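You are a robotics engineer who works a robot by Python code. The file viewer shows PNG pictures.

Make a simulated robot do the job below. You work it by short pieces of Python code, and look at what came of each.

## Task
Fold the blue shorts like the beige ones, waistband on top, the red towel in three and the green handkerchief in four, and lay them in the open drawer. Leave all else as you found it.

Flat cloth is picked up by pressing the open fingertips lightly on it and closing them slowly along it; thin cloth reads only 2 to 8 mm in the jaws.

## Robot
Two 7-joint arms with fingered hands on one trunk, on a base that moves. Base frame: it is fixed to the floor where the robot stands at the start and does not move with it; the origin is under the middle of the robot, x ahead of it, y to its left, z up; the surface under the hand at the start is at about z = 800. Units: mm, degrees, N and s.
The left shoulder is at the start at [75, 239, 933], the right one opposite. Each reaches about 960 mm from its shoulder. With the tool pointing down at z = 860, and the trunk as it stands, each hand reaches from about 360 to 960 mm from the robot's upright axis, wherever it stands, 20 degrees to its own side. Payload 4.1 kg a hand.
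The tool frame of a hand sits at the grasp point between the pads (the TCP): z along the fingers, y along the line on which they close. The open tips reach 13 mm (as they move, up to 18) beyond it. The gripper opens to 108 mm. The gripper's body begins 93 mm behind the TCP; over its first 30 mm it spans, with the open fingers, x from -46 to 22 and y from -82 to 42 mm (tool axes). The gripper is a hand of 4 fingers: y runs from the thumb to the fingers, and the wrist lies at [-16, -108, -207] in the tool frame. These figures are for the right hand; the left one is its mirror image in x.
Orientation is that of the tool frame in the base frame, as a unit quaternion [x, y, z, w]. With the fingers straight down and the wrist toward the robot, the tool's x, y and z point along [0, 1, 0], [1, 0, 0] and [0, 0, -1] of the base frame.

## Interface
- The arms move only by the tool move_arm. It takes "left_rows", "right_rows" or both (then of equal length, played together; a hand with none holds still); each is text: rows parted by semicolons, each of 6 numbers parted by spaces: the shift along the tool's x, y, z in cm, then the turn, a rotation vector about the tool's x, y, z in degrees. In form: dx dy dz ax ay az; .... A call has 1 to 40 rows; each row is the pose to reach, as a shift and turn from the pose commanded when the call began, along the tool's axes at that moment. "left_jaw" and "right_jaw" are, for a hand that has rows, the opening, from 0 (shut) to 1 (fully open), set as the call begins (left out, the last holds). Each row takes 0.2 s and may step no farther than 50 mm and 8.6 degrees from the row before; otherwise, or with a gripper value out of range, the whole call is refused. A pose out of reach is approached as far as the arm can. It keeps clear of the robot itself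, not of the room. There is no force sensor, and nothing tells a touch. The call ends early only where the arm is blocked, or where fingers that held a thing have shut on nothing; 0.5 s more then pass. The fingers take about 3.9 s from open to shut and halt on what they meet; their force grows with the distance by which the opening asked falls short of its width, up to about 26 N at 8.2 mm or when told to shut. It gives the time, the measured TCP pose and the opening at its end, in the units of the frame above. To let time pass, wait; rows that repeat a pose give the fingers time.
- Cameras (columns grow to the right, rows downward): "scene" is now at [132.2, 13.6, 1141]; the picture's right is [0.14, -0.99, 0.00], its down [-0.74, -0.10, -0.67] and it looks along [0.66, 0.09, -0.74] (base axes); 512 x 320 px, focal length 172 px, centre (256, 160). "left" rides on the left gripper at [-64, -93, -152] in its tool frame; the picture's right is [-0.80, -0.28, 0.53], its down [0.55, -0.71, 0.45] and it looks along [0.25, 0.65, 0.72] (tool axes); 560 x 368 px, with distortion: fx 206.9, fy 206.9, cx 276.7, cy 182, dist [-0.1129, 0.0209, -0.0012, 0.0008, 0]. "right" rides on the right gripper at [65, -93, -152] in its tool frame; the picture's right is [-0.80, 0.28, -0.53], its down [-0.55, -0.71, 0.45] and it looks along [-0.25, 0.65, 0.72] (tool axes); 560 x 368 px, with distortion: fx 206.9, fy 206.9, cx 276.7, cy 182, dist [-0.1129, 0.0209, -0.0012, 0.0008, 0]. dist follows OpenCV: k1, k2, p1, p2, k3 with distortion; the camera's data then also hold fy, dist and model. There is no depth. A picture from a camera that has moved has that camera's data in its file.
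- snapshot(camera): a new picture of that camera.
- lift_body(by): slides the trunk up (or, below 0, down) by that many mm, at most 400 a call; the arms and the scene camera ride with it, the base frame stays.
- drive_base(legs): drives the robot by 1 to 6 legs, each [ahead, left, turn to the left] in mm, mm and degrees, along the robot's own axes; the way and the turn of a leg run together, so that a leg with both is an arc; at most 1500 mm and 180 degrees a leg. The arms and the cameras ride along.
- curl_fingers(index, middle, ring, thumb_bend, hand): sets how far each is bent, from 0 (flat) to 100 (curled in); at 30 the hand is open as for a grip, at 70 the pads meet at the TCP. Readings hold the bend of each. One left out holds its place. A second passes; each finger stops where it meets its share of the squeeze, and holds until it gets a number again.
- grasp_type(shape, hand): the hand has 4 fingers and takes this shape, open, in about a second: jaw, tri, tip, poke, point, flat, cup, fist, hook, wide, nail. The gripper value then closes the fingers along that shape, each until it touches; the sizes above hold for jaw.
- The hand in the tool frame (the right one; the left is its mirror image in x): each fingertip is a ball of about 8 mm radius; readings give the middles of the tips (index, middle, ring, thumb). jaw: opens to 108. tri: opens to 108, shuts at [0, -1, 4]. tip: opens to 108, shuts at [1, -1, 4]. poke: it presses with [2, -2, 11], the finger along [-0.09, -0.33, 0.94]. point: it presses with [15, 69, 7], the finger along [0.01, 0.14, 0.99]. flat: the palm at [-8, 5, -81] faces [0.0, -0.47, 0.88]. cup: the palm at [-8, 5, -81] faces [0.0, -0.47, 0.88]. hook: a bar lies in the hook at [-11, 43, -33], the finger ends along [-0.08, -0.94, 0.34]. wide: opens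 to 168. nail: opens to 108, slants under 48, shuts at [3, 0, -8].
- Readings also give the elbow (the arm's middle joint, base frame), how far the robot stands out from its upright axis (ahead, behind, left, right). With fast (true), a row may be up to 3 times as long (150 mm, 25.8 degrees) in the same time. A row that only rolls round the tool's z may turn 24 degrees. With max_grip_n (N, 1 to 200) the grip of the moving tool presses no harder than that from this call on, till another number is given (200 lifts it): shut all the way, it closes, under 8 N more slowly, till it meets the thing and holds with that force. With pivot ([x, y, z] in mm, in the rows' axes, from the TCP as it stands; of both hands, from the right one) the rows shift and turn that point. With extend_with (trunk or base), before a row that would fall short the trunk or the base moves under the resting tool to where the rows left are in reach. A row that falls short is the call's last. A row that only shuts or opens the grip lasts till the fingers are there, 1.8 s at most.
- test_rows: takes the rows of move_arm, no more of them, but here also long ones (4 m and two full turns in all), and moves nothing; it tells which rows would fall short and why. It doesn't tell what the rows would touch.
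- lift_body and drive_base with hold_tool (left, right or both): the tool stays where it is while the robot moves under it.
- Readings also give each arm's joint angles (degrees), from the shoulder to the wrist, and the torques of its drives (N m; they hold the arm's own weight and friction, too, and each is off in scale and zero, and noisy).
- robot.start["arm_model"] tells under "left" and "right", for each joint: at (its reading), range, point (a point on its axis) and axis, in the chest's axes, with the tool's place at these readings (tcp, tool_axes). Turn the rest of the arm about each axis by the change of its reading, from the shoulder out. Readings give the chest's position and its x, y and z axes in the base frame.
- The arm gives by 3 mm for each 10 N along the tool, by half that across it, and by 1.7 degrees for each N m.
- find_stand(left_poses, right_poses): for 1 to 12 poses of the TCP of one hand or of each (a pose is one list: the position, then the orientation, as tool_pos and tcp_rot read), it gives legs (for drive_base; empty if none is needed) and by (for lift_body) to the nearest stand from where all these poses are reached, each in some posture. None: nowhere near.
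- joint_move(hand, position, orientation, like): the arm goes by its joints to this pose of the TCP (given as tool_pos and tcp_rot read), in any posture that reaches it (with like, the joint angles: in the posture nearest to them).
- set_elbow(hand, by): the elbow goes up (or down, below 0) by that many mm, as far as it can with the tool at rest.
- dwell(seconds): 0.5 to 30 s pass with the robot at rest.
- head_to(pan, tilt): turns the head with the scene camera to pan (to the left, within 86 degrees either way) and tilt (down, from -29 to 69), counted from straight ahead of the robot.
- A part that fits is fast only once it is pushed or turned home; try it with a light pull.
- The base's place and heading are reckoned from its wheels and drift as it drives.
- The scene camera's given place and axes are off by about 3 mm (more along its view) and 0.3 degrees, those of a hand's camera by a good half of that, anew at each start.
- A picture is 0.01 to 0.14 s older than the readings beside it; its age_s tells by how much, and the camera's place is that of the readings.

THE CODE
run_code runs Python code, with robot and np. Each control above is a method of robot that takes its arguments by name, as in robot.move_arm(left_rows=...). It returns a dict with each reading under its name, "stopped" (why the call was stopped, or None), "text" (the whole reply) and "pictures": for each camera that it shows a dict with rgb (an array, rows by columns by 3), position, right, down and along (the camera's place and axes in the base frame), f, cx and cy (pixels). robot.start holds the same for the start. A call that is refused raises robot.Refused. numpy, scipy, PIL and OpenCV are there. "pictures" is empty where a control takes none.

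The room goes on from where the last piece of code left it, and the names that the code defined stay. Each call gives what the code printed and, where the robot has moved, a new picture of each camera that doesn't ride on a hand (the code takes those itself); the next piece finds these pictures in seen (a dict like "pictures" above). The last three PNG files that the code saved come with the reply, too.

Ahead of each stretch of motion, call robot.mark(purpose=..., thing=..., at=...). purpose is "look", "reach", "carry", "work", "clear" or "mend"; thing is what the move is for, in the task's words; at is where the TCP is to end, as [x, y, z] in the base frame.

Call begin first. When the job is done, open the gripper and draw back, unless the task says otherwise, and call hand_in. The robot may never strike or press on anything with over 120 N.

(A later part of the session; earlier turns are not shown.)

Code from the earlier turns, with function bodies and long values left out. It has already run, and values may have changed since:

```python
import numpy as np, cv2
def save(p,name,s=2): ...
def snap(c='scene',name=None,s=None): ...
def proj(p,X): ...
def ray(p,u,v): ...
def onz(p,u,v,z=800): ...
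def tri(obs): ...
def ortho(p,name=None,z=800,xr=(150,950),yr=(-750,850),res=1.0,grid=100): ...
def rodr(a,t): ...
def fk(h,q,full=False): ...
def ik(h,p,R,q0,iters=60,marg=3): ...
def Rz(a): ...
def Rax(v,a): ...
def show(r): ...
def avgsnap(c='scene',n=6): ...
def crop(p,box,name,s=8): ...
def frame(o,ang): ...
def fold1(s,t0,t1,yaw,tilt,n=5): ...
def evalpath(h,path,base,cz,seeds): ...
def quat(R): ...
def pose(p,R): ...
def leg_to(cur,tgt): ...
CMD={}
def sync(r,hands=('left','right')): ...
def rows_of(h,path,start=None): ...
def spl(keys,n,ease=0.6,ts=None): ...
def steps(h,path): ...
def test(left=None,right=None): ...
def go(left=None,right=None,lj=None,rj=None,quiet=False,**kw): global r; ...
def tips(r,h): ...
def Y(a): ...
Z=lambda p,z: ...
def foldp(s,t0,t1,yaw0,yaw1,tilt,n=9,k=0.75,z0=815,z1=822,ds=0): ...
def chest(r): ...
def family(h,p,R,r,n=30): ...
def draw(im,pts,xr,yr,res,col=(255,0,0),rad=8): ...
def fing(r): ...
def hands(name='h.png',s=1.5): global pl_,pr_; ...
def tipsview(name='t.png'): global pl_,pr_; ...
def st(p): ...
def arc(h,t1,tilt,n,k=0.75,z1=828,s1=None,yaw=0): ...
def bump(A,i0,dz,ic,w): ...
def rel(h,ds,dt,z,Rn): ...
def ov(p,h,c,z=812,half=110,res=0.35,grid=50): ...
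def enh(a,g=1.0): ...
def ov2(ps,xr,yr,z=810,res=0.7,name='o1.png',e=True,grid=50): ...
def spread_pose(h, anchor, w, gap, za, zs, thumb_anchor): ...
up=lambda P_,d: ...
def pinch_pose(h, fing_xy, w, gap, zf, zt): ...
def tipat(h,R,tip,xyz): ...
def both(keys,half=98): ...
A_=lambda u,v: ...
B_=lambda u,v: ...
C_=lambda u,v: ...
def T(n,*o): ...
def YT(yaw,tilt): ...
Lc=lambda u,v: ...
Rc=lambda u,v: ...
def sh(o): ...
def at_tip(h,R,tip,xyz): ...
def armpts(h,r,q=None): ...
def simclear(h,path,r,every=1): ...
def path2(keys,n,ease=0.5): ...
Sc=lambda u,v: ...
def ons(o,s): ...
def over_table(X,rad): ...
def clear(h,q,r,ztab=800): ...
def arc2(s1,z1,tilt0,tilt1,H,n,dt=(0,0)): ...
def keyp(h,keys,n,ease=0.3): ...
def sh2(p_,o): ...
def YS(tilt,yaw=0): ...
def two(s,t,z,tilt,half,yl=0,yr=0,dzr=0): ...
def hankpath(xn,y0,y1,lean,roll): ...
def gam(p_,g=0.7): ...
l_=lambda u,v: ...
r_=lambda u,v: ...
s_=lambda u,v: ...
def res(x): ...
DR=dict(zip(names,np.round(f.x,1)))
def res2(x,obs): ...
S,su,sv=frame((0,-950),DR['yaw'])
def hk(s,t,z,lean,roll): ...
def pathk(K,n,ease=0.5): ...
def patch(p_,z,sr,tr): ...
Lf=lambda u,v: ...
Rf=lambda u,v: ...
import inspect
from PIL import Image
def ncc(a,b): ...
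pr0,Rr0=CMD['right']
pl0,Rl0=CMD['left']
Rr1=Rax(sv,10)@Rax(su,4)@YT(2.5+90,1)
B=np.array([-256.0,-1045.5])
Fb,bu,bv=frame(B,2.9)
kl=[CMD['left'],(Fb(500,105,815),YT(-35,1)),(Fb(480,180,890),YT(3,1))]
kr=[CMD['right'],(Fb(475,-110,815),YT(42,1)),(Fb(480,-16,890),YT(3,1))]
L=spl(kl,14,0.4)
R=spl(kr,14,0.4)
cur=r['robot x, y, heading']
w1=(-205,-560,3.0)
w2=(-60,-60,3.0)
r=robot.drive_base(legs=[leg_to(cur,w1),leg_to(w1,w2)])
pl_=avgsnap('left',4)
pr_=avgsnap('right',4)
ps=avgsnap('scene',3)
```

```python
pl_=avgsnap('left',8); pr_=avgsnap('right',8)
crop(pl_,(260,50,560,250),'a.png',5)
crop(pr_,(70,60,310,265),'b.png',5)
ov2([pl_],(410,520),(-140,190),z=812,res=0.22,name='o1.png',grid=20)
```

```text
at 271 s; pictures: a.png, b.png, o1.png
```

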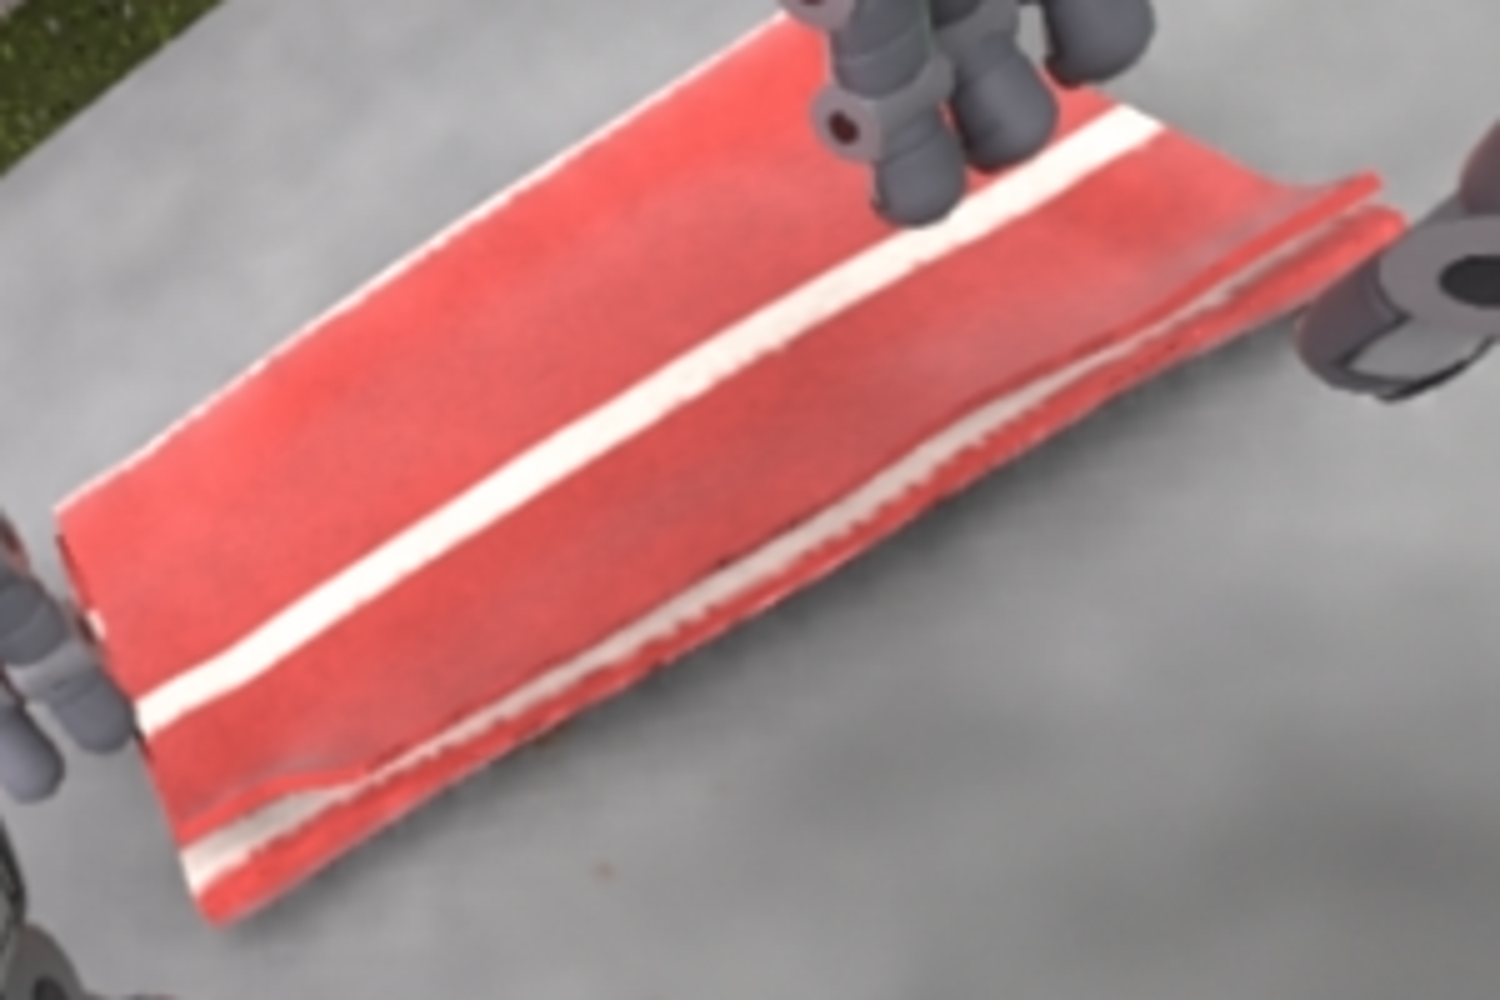

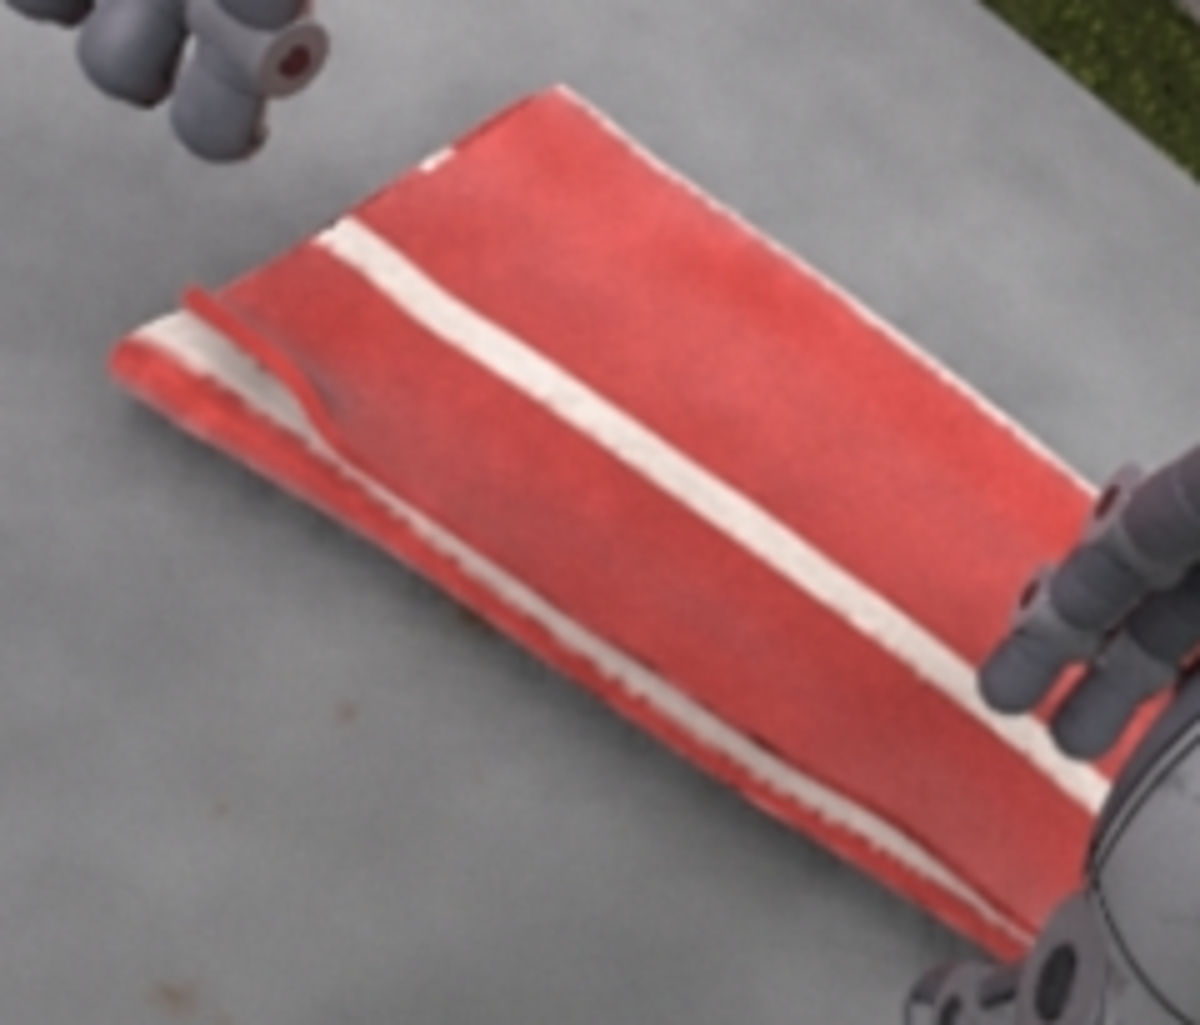

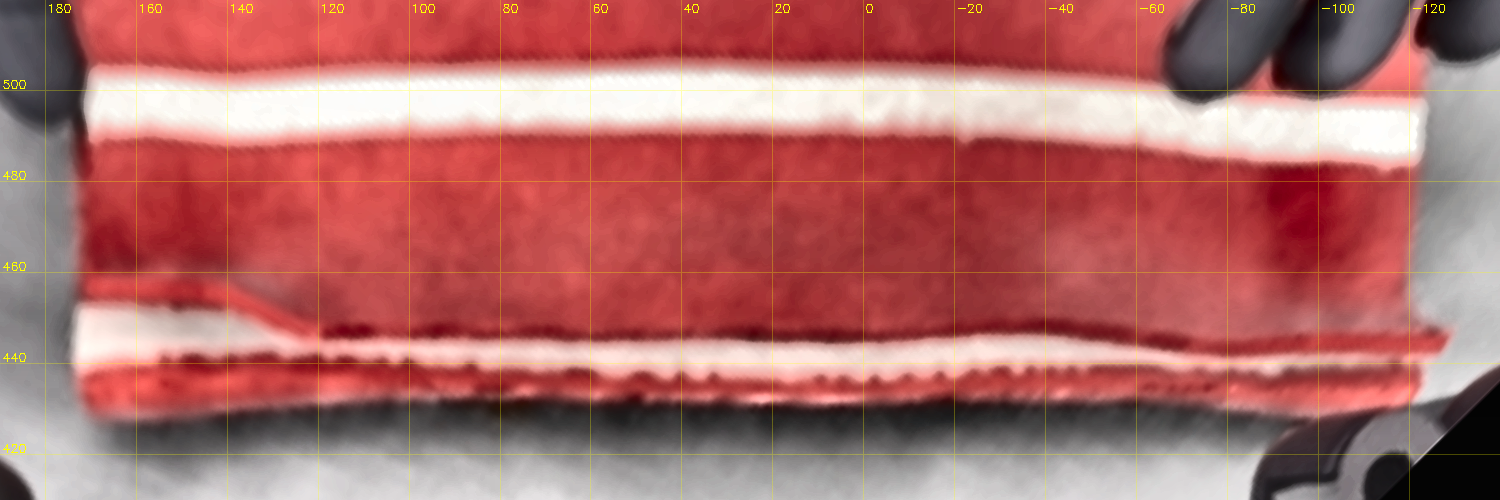

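```python
Rg=YT(0.5,1)
PL=np.array([461,113,812.]); PR=np.array([461,-63,812.])
L=spl([CMD['left'],(PL+[-6,4,35],Rg),(PL,Rg)],9,0.7); R=spl([CMD['right'],(PR+[-6,3,35],Rg),(PR,Rg)],9,0.7)
test(L,R)
robot.mark(purpose='reach',thing='red towel',at=[float(v) for v in PL])
go(L,R); fing(r)
hands('h.png')
```

```text
L step [16.9  0.4]
R step [14.5  0.6]
every row is in reach
left fingertips at the last pose, as now bent (base frame): [[494.0, 104.0, 809.0], [494.0, 123.0, 809.0], [494.0, 140.0, 813.0], [428.0, 115.0, 809.0]]
right fingertips at the last pose, as now bent (base frame): [[494.0, -54.0, 809.0], [494.0, -73.0, 809.0], [494.0, -91.0, 813.0], [427.0, -67.0, 808.0]]
left pos [460.9, 112.1, 816.6] err [-0.1 -0.9  4.6] [ 0.1 -0.7  0.1] gap 50.2 q [15.9, 28.6, -49.7, 118.0, -2.0, -82.8, 58.2]
right pos [460.9, -62.9, 818.2] err [-0.1  0.1  6.2] [ 0.4 -0.9  0.2] gap 49.9 q [20.0, 18.8, -56.1, 113.0, -8.1, -90.0, 65.2]
left [[-8.9, 32.3, 4.0], [10.1, 32.3, 2.9], [26.9, 33.2, -0.2], [2.9, -34.1, 3.2]] [52.0, 52.0, 52.0, 53.0] [805.6 806.7 809.8 804.4] [10.22, 3.54, 2.9, 7.06, -0.01, 0.1, -0.07]
right [[9.1, 32.3, 3.9], [-9.8, 32.5, 3.1], [-28.2, 33.8, 0.5], [-3.5, -34.5, 2.9]] [52.0, 52.0, 52.0, 51.0] [807.4 808.1 810.6 806.2] [6.16, 0.65, -0.06, 2.75, 0.9, -0.26, -0.14]
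at 273 s; pictures: scene, h.png
```

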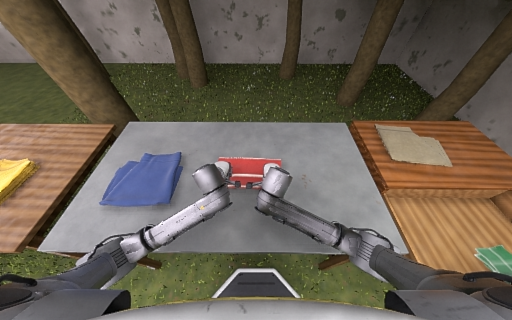

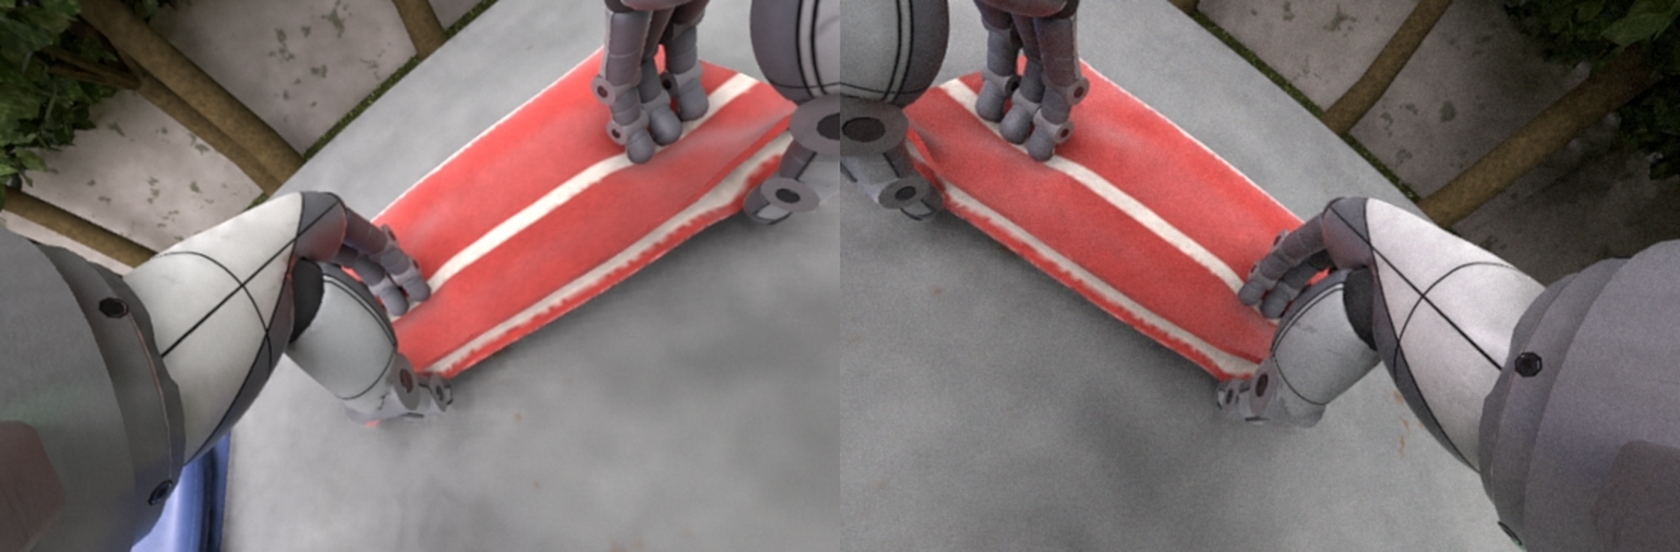

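```python
PL1=PL+[0,0,1.5]; PR1=PR+[0,0,2.5]
L=[(PL1+[0.8*i,0,0],Rg) for i in range(11)]; R=[(PR1+[0.8*i,0,0],Rg) for i in range(11)]
L+=spl([L[-1],(L[-1][0]+[2,0,60],Rg)],5,0.7); R+=spl([R[-1],(R[-1][0]+[2,0,60],Rg)],5,0.7)
go(L,R,lj=0,rj=0); fing(r)
hands('h.png')
ps=avgsnap('scene',3); crop(ps,(190,130,310,210),'s.png',9)
```

```text
left pos [471.0, 112.0, 874.1] err [ 0.  -1.   0.6] [-0.  -0.1  0.1] gap 2.9 q [20.7, 28.8, -46.9, 124.0, 3.5, -92.0, 57.1]
right pos [470.5, -63.3, 874.7] err [-0.5 -0.3  0.2] [0.2 0.1 0.2] gap 7.0 q [24.2, 17.8, -52.7, 118.6, -3.6, -99.1, 62.3]
left [[-6.0, 9.5, 4.1], [11.4, 9.8, 3.6], [28.2, 3.7, 0.3], [-1.4, -8.1, 2.2]] [69.0, 69.0, 71.0, 69.0] [862.2 862.7 865.9 863.7] [16.58, 4.87, 6.91, 10.31, -1.56, -0.17, -0.19]
right [[8.6, 13.3, 4.2], [-9.5, 13.6, 4.5], [-27.4, 7.9, -0.1], [0.7, -7.5, 2.4]] [66.0, 66.0, 70.0, 69.0] [862.7 862.4 866.8 864.2] [12.9, -0.08, 3.18, 6.74, -1.14, -0.07, -0.2]
at 277 s; pictures: scene, h.png, s.png
```

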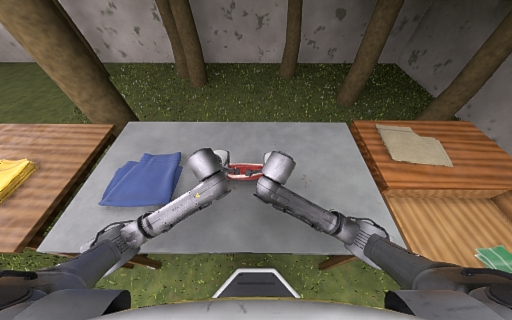

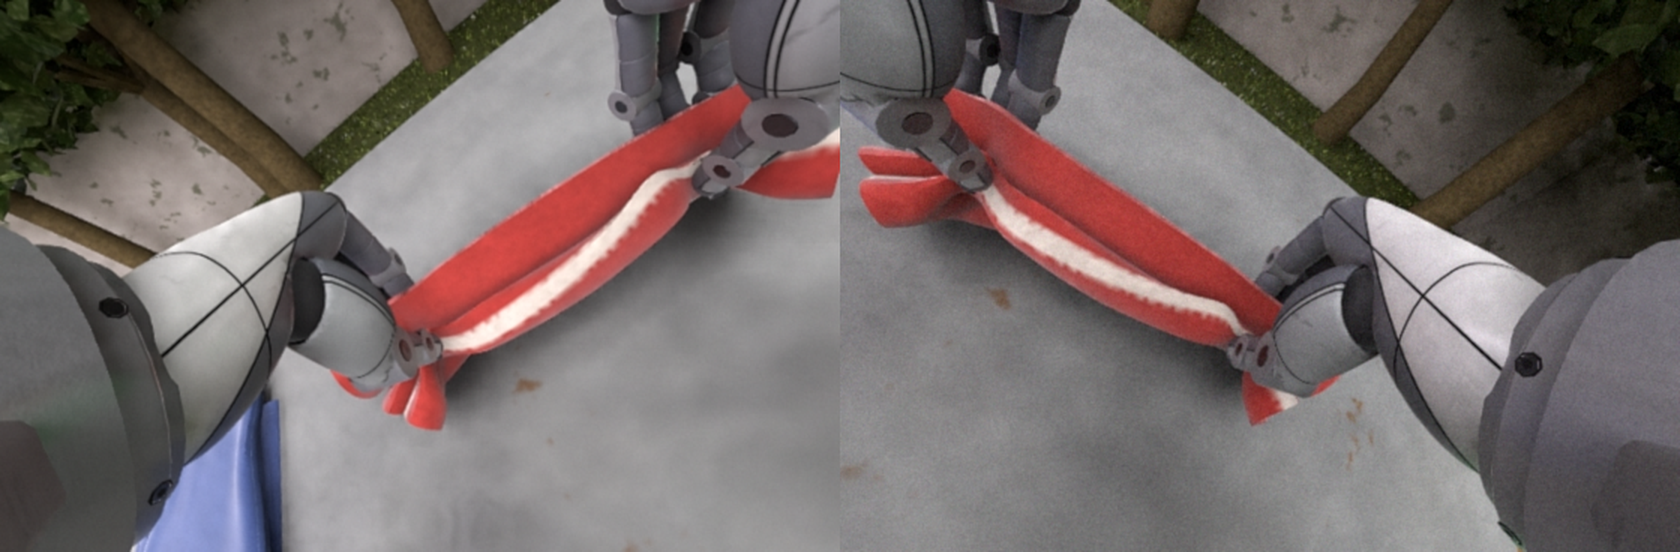

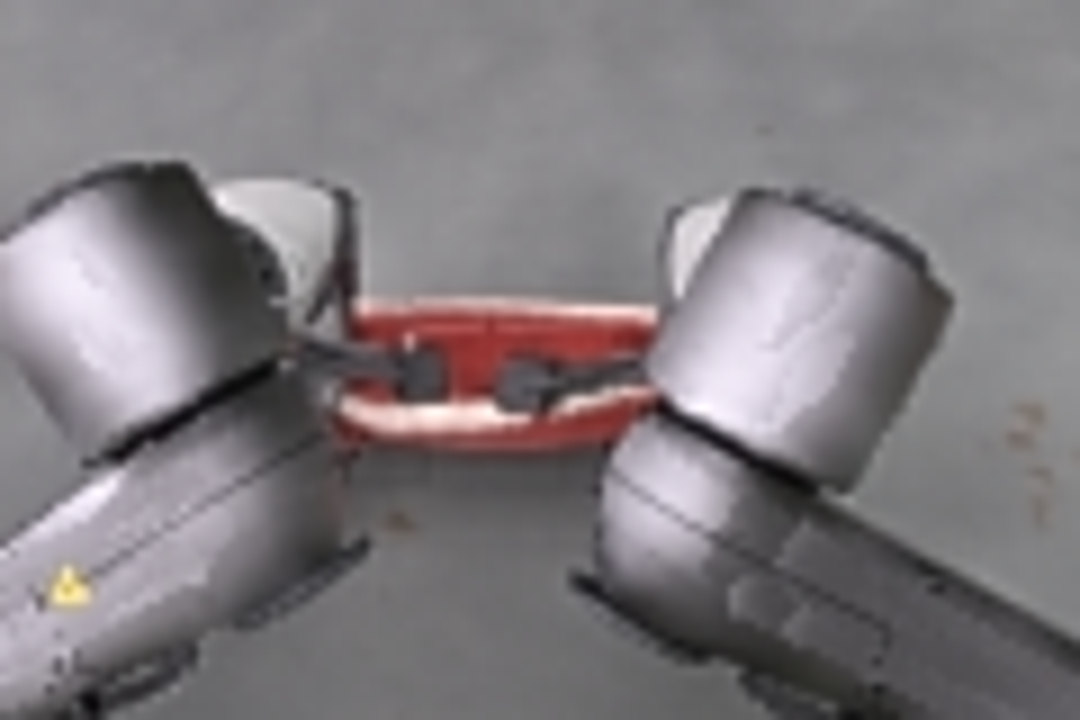

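```python
print([ (j['range']) for j in robot.start['arm_model']['right']['joints']] if 'joints' in robot.start['arm_model']['right'] else robot.start['arm_model']['right'].keys())
Rc=YT(1.5,8)
L=spl([CMD['left'],(np.array([488,110,965.]),Rc)],7,0.7); R=spl([CMD['right'],(np.array([492.6,-66,965.]),Rc)],7,0.7)
t=test(L,R)
robot.mark(purpose='carry',thing='red towel',at=[float(v) for v in S(340,-100,640)])
if 'every row is in reach' in t['text']:
    go(L,R); fing(r)
    hands('h.png')
    ps=avgsnap('scene',3); crop(ps,(190,120,310,200),'s.png',9)
```

```text
dict_keys(['at', 'range', 'point', 'axis', 'slides', 'tcp', 'tool_axes'])
L step [18.5  1.4]
R step [18.5  1.4]
every row is in reach
left fingertips at the last pose, as now bent (base frame): [[497.0, 106.0, 963.0], [497.0, 121.0, 964.0], [490.0, 137.0, 965.0], [480.0, 108.0, 962.0]]
right fingertips at the last pose, as now bent (base frame): [[506.0, -60.0, 963.0], [506.0, -76.0, 963.0], [500.0, -94.0, 966.0], [485.0, -66.0, 962.0]]
left pos [488.1, 107.8, 965.2] err [ 0.1 -2.2  0.2] [ 0.1  0.1 -0.3] gap 2.9 q [27.4, 28.4, -44.5, 131.0, 3.4, -100.5, 57.2]
right pos [491.7, -66.0, 964.8] err [-0.9  0.  -0.2] [-0.  -0.   0.4] gap 6.7 q [30.8, 17.6, -49.5, 125.3, -4.0, -106.1, 59.0]
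left [[-4.2, 8.3, 3.9], [10.3, 9.5, 4.3], [27.9, 2.8, 1.2], [-1.4, -8.1, 2.2]] [69.0, 70.0, 71.0, 69.0] [954.5 954.3 956.4 953.9] [17.99, 5.24, 7.52, 9.23, -1.71, -0.38, -0.26]
right [[5.7, 12.8, 3.8], [-9.6, 12.7, 6.1], [-28.3, 7.4, -0.6], [0.6, -7.3, 1.8]] [66.0, 65.0, 70.0, 69.0] [954.8 952.5 958.5 954. ] [14.23, 1.36, 3.66, 6.08, -1.36, -0.22, -0.18]
at 280 s; pictures: scene, h.png, s.png
```

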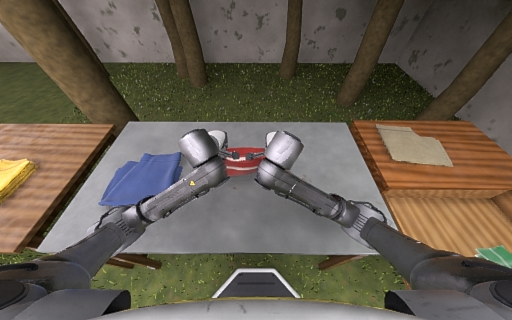

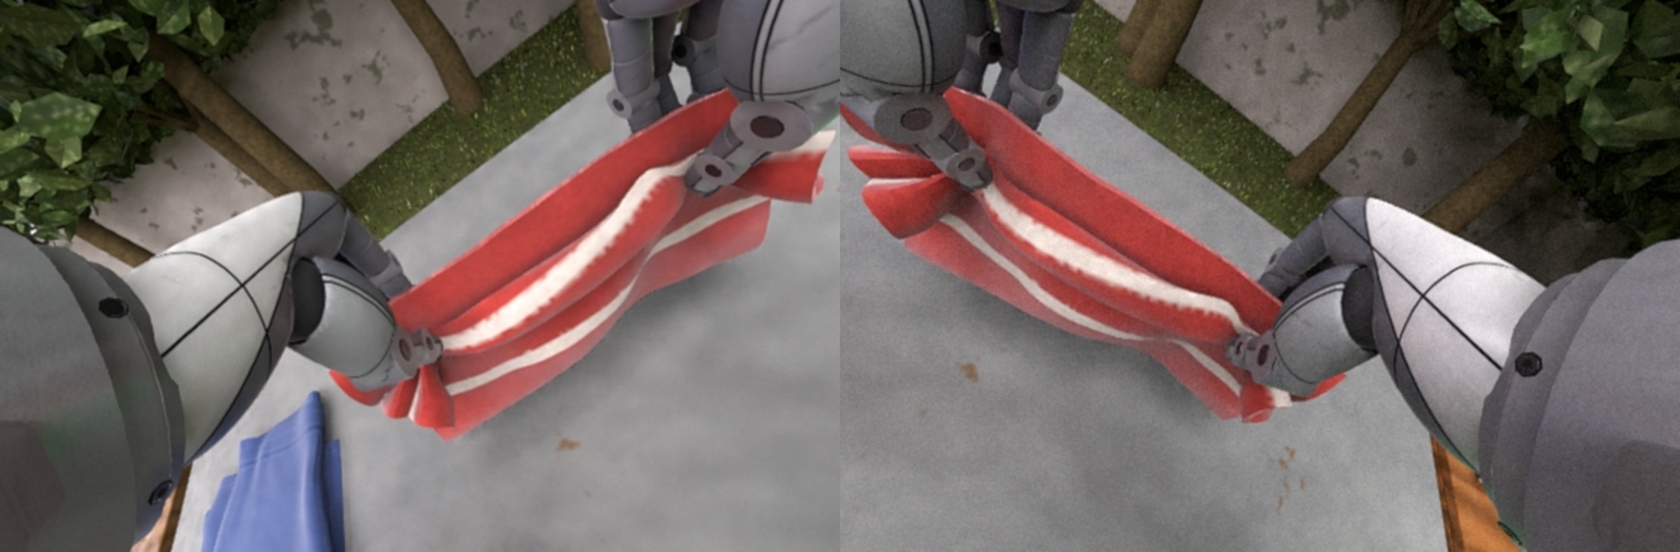

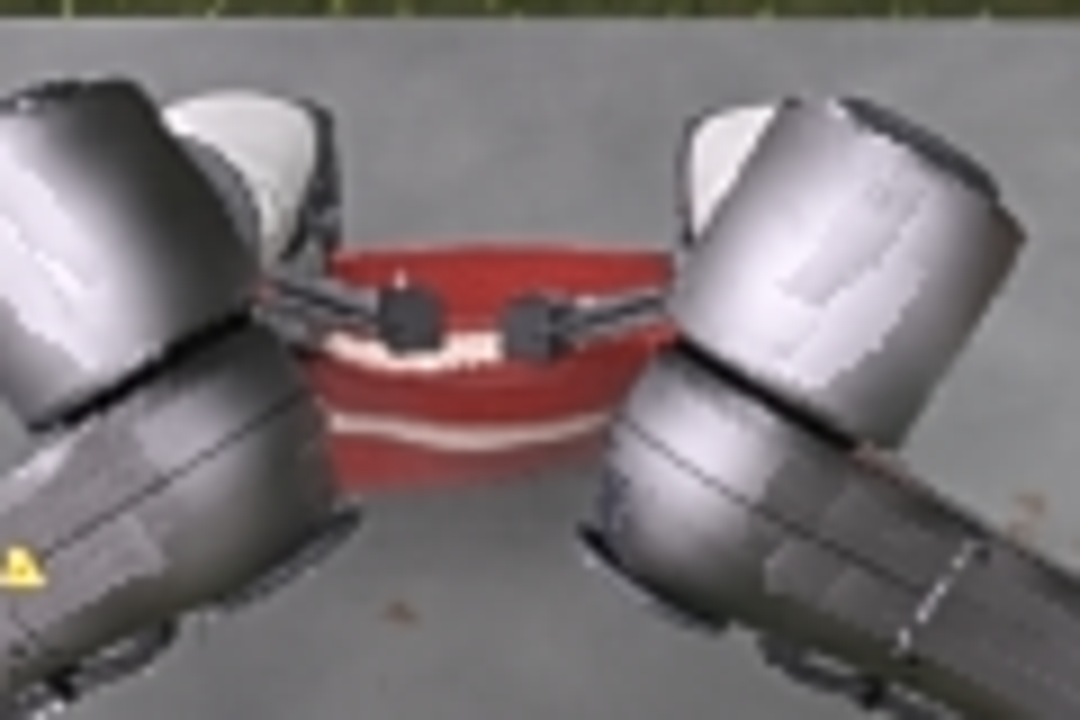

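```python
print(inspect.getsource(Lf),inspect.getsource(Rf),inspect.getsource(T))
T(Lf(445,440),Rf(905,245)); T(Lf(762,248),Rf(1222,418))
cur=r['robot x, y, heading']
w1=(-205,-540,2.6); w2=(-235,-1060,2.5)
r=robot.drive_base(legs=[leg_to(cur,w1),leg_to(w1,w2)]); sync(r); print(r['stopped'],r['robot x, y, heading'],r['left_tool_pos'],r['right_tool_pos'],r['left_finger_gap'],r['right_finger_gap'])
pl_=avgsnap('left',4); pr_=avgsnap('right',4); ps=avgsnap('scene',4)
hands('h.png')
crop(ps,(130,80,380,260),'s.png',6)
```

```text
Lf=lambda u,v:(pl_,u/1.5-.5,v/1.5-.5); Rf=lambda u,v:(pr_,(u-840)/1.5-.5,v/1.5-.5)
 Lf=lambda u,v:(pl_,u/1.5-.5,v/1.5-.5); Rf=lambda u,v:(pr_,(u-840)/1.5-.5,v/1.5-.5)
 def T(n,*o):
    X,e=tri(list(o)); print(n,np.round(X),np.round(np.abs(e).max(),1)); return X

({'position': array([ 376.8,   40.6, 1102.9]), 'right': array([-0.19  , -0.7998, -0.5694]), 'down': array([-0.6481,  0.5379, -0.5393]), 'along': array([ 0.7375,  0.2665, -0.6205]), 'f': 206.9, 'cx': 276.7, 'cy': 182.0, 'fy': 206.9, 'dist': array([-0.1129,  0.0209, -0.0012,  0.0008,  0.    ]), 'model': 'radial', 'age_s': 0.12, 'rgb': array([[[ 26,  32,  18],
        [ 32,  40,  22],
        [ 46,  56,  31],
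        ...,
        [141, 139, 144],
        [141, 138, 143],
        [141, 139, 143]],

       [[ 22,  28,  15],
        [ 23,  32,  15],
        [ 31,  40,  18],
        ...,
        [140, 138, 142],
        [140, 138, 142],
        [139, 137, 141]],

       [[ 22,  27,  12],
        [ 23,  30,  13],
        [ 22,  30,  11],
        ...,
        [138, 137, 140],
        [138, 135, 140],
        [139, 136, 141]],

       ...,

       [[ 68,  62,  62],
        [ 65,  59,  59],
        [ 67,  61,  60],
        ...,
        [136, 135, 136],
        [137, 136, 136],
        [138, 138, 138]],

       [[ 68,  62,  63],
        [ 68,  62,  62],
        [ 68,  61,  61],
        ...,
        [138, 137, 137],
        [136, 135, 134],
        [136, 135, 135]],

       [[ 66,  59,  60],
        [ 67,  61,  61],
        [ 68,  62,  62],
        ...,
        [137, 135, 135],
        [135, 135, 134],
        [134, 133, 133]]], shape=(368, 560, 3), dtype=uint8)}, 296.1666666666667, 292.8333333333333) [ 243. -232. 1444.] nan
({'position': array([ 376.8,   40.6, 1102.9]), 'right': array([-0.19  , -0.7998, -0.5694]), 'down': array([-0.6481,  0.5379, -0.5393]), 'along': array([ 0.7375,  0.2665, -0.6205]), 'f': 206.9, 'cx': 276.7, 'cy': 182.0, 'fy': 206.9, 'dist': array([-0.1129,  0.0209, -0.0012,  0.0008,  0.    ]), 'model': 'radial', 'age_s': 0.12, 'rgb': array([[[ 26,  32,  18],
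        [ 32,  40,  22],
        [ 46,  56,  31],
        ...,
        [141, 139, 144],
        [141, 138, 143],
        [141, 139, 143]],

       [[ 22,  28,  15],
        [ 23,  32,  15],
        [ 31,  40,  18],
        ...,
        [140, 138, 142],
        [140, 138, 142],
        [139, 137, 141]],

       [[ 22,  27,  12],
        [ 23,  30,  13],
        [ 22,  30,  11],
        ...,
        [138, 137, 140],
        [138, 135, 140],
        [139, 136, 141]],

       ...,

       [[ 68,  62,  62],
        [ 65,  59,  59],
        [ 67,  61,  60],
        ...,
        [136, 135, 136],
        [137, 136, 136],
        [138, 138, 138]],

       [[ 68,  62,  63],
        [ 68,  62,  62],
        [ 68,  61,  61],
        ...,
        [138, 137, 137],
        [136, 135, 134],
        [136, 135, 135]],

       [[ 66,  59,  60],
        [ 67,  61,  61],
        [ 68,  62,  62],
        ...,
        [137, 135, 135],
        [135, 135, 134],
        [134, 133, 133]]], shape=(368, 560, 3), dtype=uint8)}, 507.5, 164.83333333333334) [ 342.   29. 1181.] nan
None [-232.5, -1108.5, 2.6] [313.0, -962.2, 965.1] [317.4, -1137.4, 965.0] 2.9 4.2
at 287 s; pictures: scene, h.png, s.png
```

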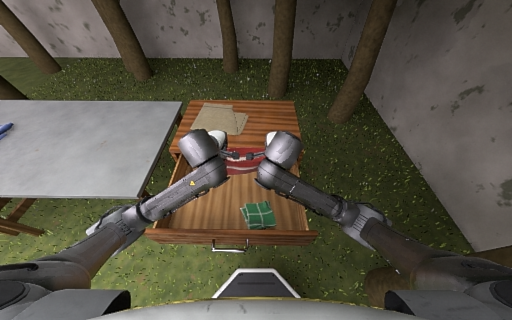

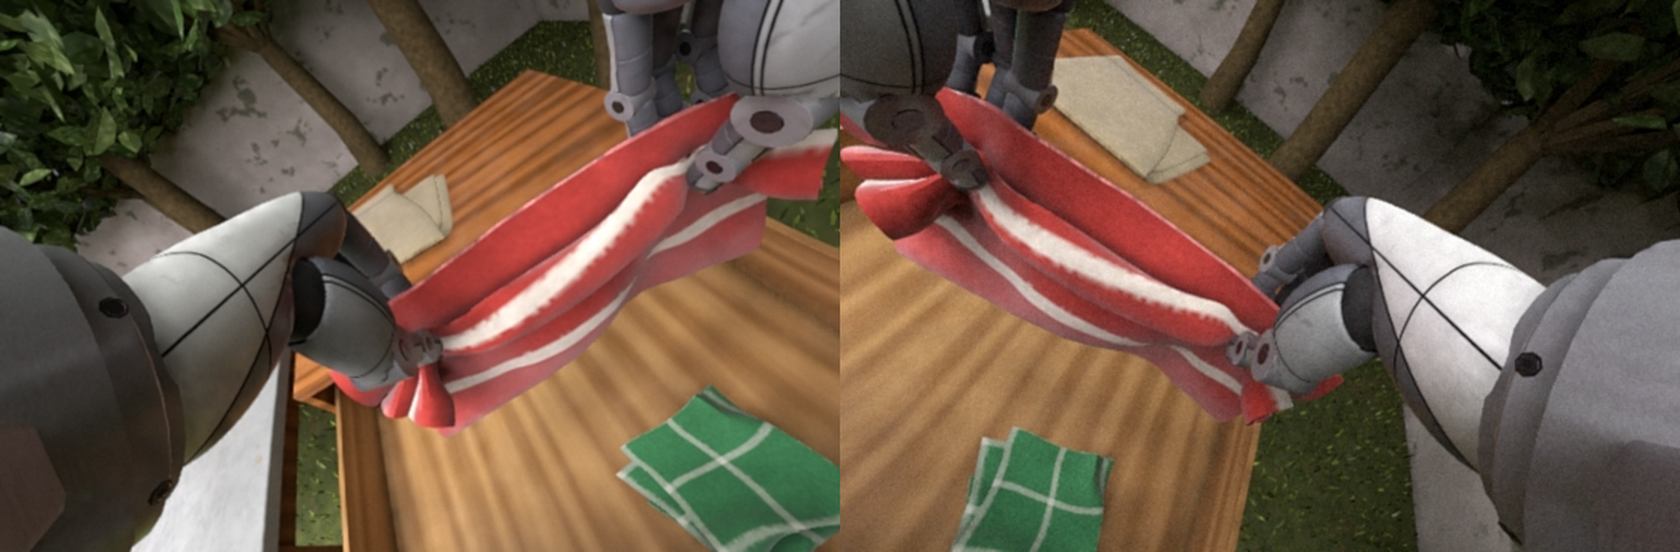

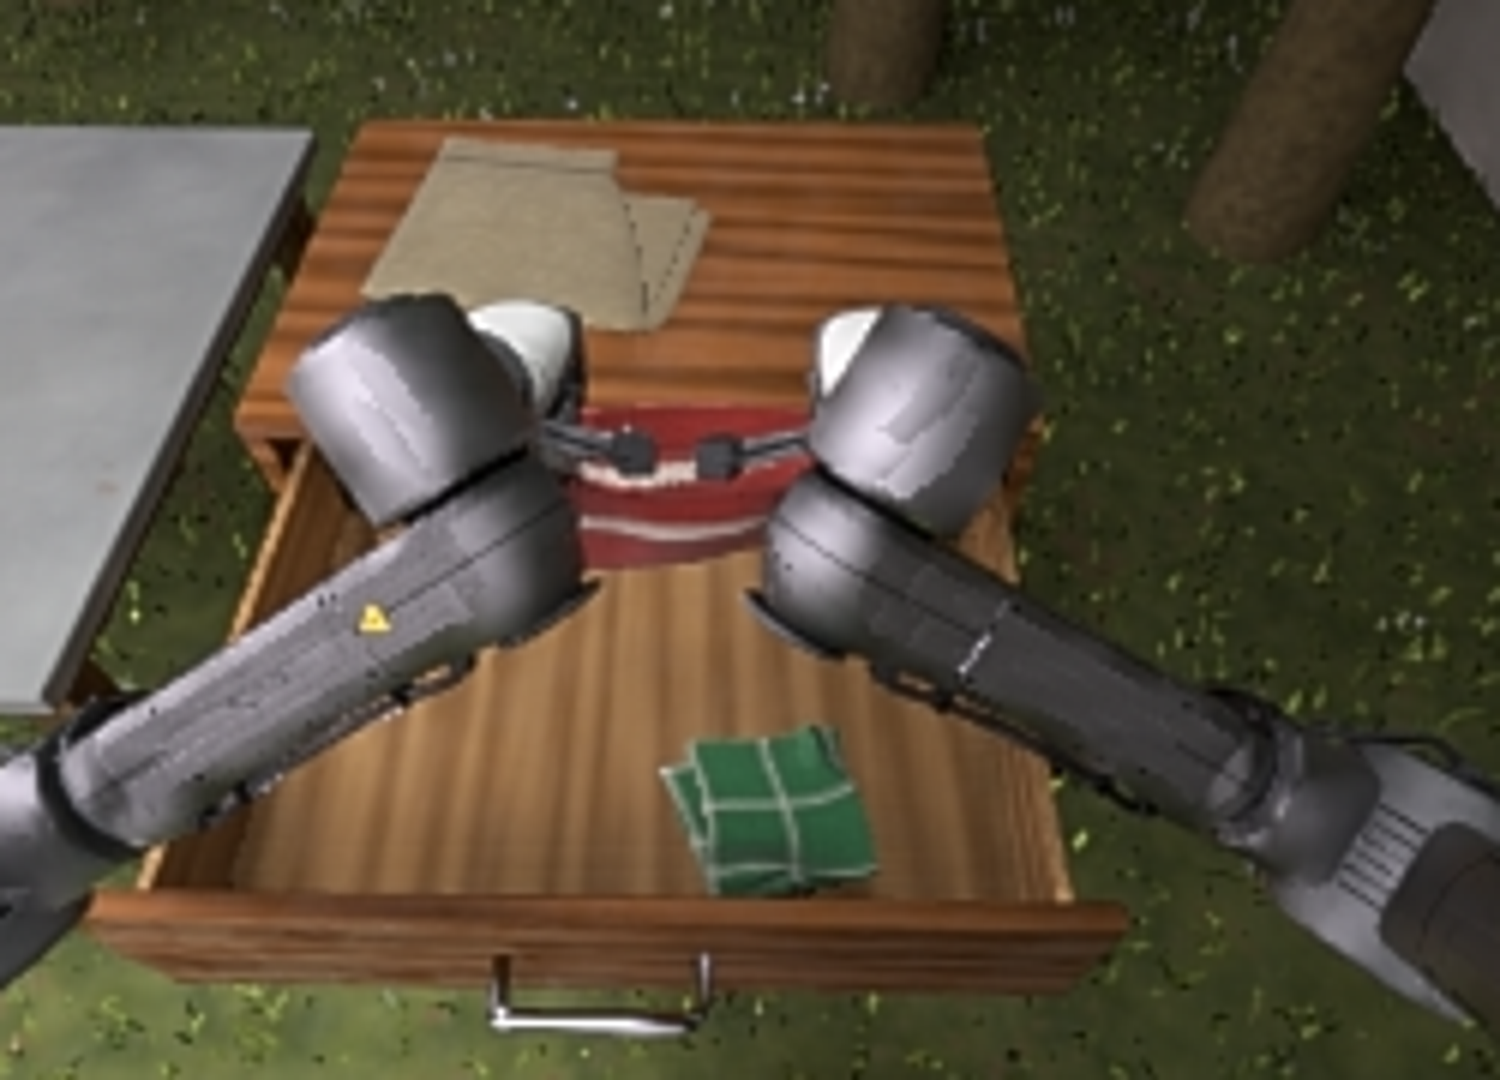

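```python
T('bl',Lf(445,438),Rf(895,245)); T('br',Lf(760,247),Rf(1218,420))
ov2([pl_,pr_,ps],(110,340),(-1240,-960),z=622,res=0.55,name='o1.png')
print(DR)
def drawbox(p,name,s=3,box=None):
    im=cv2.resize(p['rgb'],None,fx=s,fy=s,interpolation=cv2.INTER_CUBIC); off=0.5 if 'dist' in p else 0
    def ln(a,b,c):
        pts=np.linspace(S(*a),S(*b),30); uv=(proj(p,pts)+off)*s
        for i in range(29):
            if np.all(np.isfinite(uv[i:i+2])) and np.abs(uv[i:i+2]).max()<5000: cv2.line(im,tuple(uv[i].astype(int)),tuple(uv[i+1].astype(int)),c,1)
    for z,c in ((615,(0,255,255)),(718,(255,255,0))):
        ln((112,287,z),(535,287,z),c); ln((112,-352,z),(535,-352,z),c)
    ln((535,287,615),(535,-352,615),(0,255,255)); ln((112,287,615),(112,-352,615),(0,255,255)); ln((112,310,767),(112,-375,767),(255,0,255)); ln((507,330,775),(507,-395,775),(255,0,255))
    if box: im=im[box[1]*s:box[3]*s,box[0]*s:box[2]*s]
    if name: Image.fromarray(im).save(name)
    return im
drawbox(ps,'s.png',6,(130,130,340,260))
Image.fromarray(np.hstack([drawbox(pl_,None,2,(160,0,560,368)),drawbox(pr_,None,2,(0,0,400,368))])).save('h.png')
```

```text
bl [ 302. -897.  838.] 1.2
br [  305. -1175.   867.] 0.4
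{'sf': np.float64(111.6), 'sb': np.float64(535.4), 'zf': np.float64(612.2), 'zp': np.float64(766.6), 'tl': np.float64(287.1), 'tr': np.float64(-352.4), 'zw': np.float64(718.4), 'yaw': np.float64(2.5)}
at 287 s; pictures: o1.png, s.png, h.png
```

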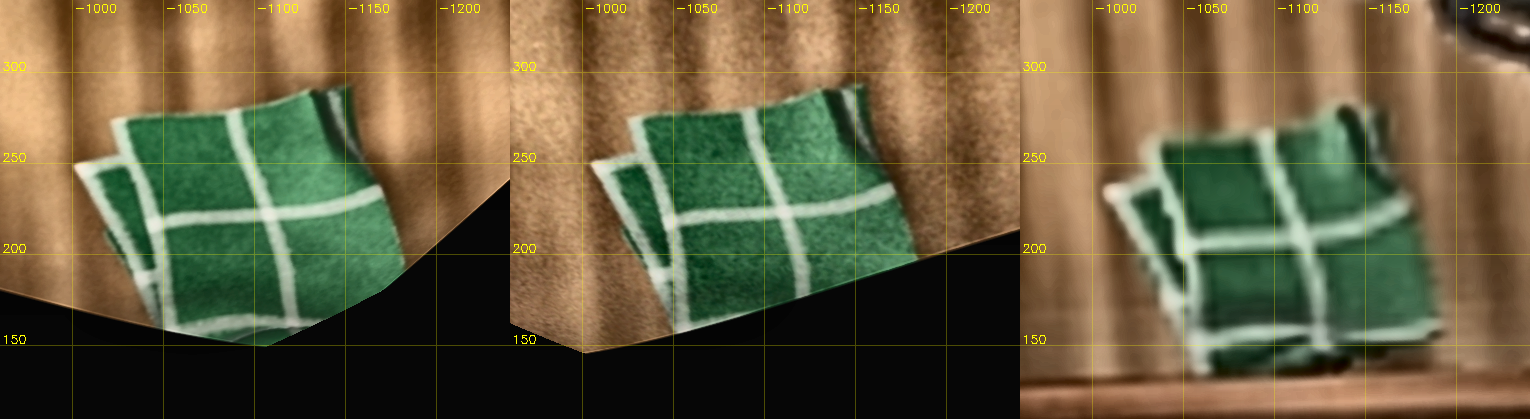

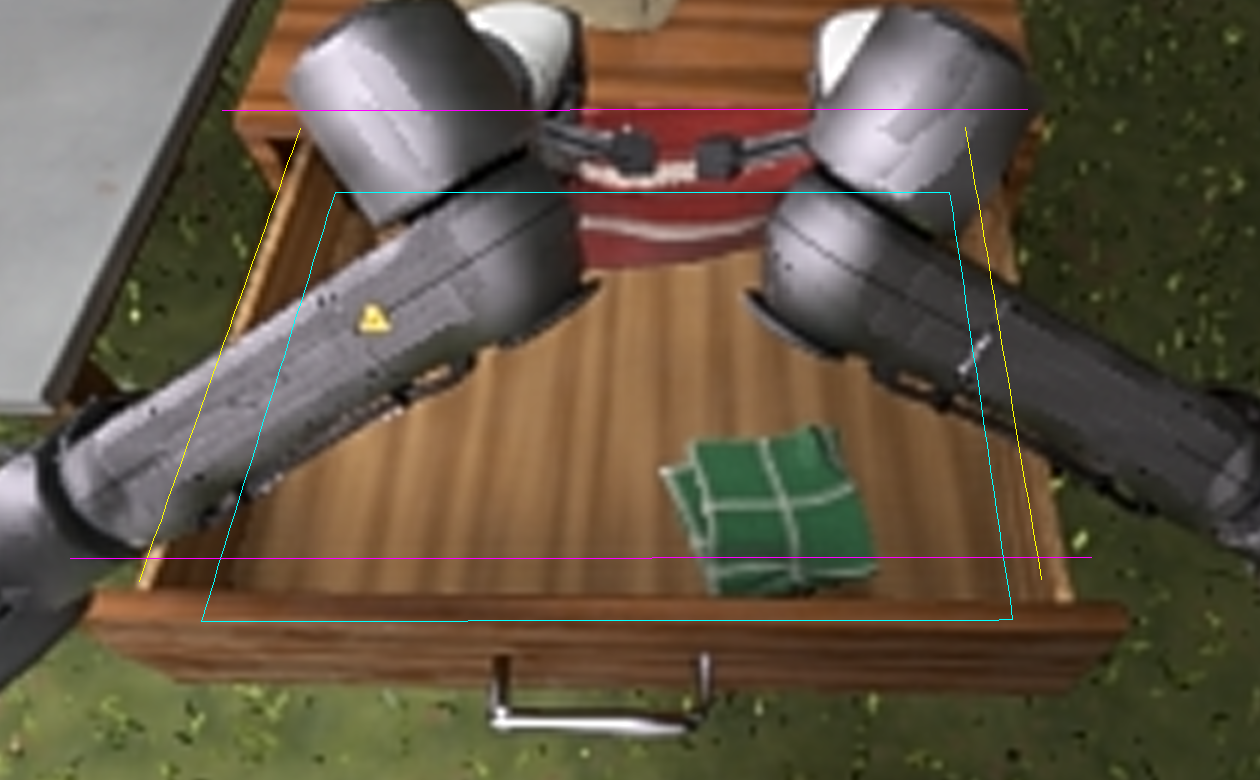

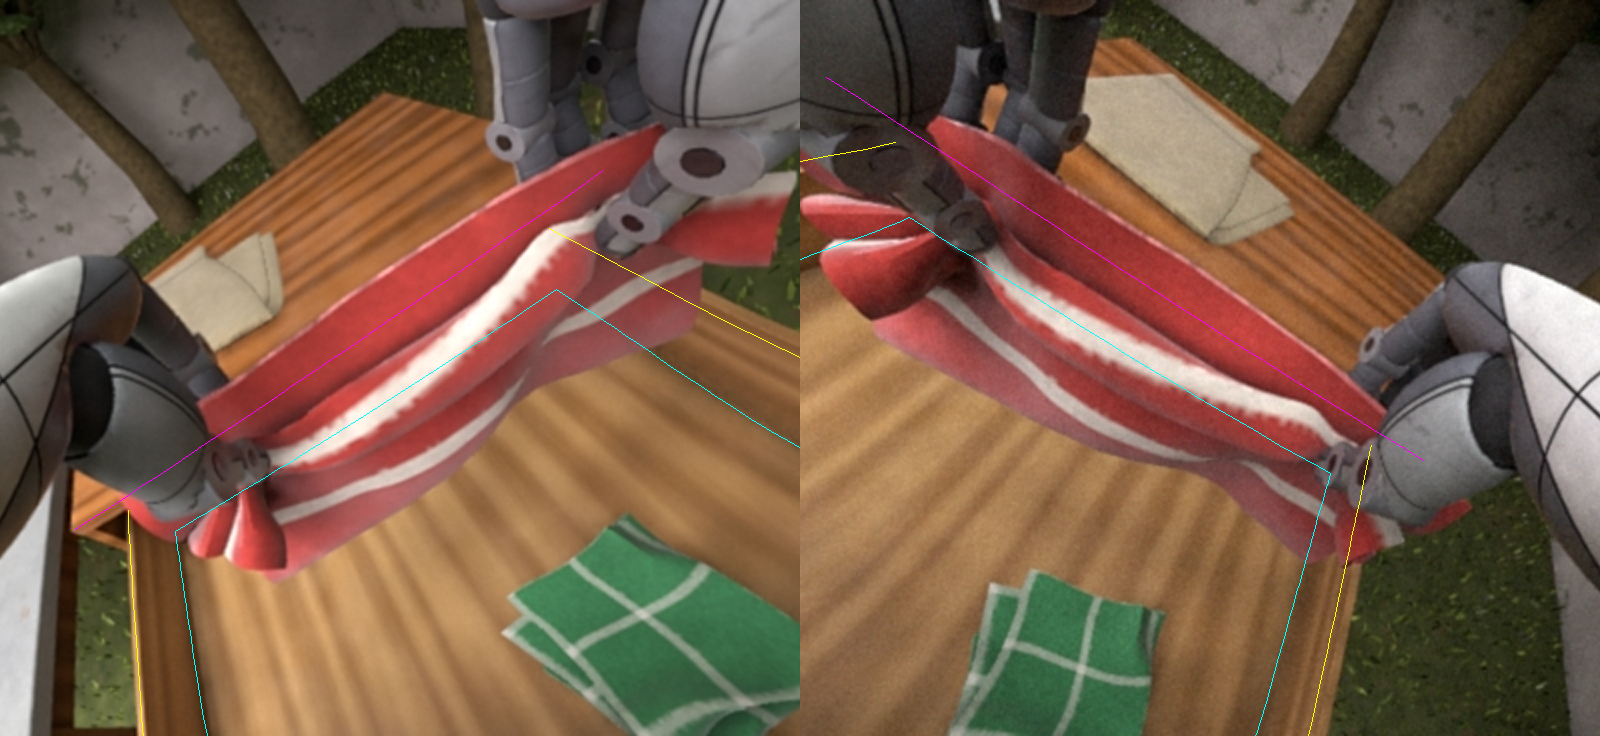

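```python
S,su,sv=frame((-15,-964),2.4)
def YS(tilt,yaw=0): return YT(2.4+yaw,tilt)
print(st(CMD['left'][0]),st(CMD['right'][0]),np.linalg.norm(CMD['left'][0]-CMD['right'][0]))
H=87.7
L,R=path2([(425,-180,865,24,H),(460,-187,782,35,H)],13,0.7)
t=test(L,R)
if 'every row is in reach' in t['text']:
    go(L,R); fing(r); print(r['left_elbow'],r['right_elbow'])
    pl_=avgsnap('left',3); pr_=avgsnap('right',3); ps=avgsnap('scene',3)
    hands('h.png')
    drawbox(ps,'s.png',6,(130,110,380,260))
    Image.fromarray(np.hstack([drawbox(pl_,None,2,(160,0,560,368)),drawbox(pr_,None,2,(0,0,400,368))])).save('a.png')
```

```text
(np.float64(327.7876644491381), np.float64(-11.936793328999576)) (np.float64(324.8471903682173), np.float64(-187.1673660387281)) 175.25527096210263
L step [26.  3.]
R step [26.3  3. ]
every row is in reach
left fingertips at the last pose, as now bent (base frame): [[459.0, -1047.0, 784.0], [458.0, -1032.0, 784.0], [451.0, -1017.0, 783.0], [443.0, -1045.0, 776.0]]
right fingertips at the last pose, as now bent (base frame): [[468.0, -1209.0, 785.0], [470.0, -1229.0, 786.0], [463.0, -1247.0, 785.0], [452.0, -1218.0, 777.0]]
left pos [449.4, -1043.7, 783.1] err [0.6 0.3 1.1] [ 0.2  0.  -0. ] gap 1.6 q [26.0, 16.0, -58.3, 75.1, -46.8, -52.5, 93.8]
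right pos [455.8, -1219.4, 781.8] err [-0.3 -0.2 -0.2] [0.1 0.3 0.3] gap 3.8 q [17.3, 22.3, -45.7, 81.0, -47.7, -41.1, 87.6]
left [[-8.0, 10.5, 5.1], [10.9, 9.5, 5.6], [27.2, 2.2, 1.4], [-0.8, -6.9, 1.2]] [68.0, 68.0, 71.0, 69.0] [776.9 776.  775.3 770.2] [19.1, 1.04, 6.59, 10.31, -1.04, -0.84, -0.12]
right [[2.9, 12.5, 4.9], [-10.0, 12.4, 4.8], [-27.4, 5.2, -0.2], [0.6, -7.3, 1.8]] [65.0, 66.0, 71.0, 70.0] [776.9 776.9 776.9 768.2] [13.23, 2.76, 3.71, 7.55, -0.52, -0.44, -0.14]
[13.0, -794.0, 935.0] [-9.0, -1456.0, 926.0]
at 292 s; pictures: scene, h.png, s.png, a.png
```

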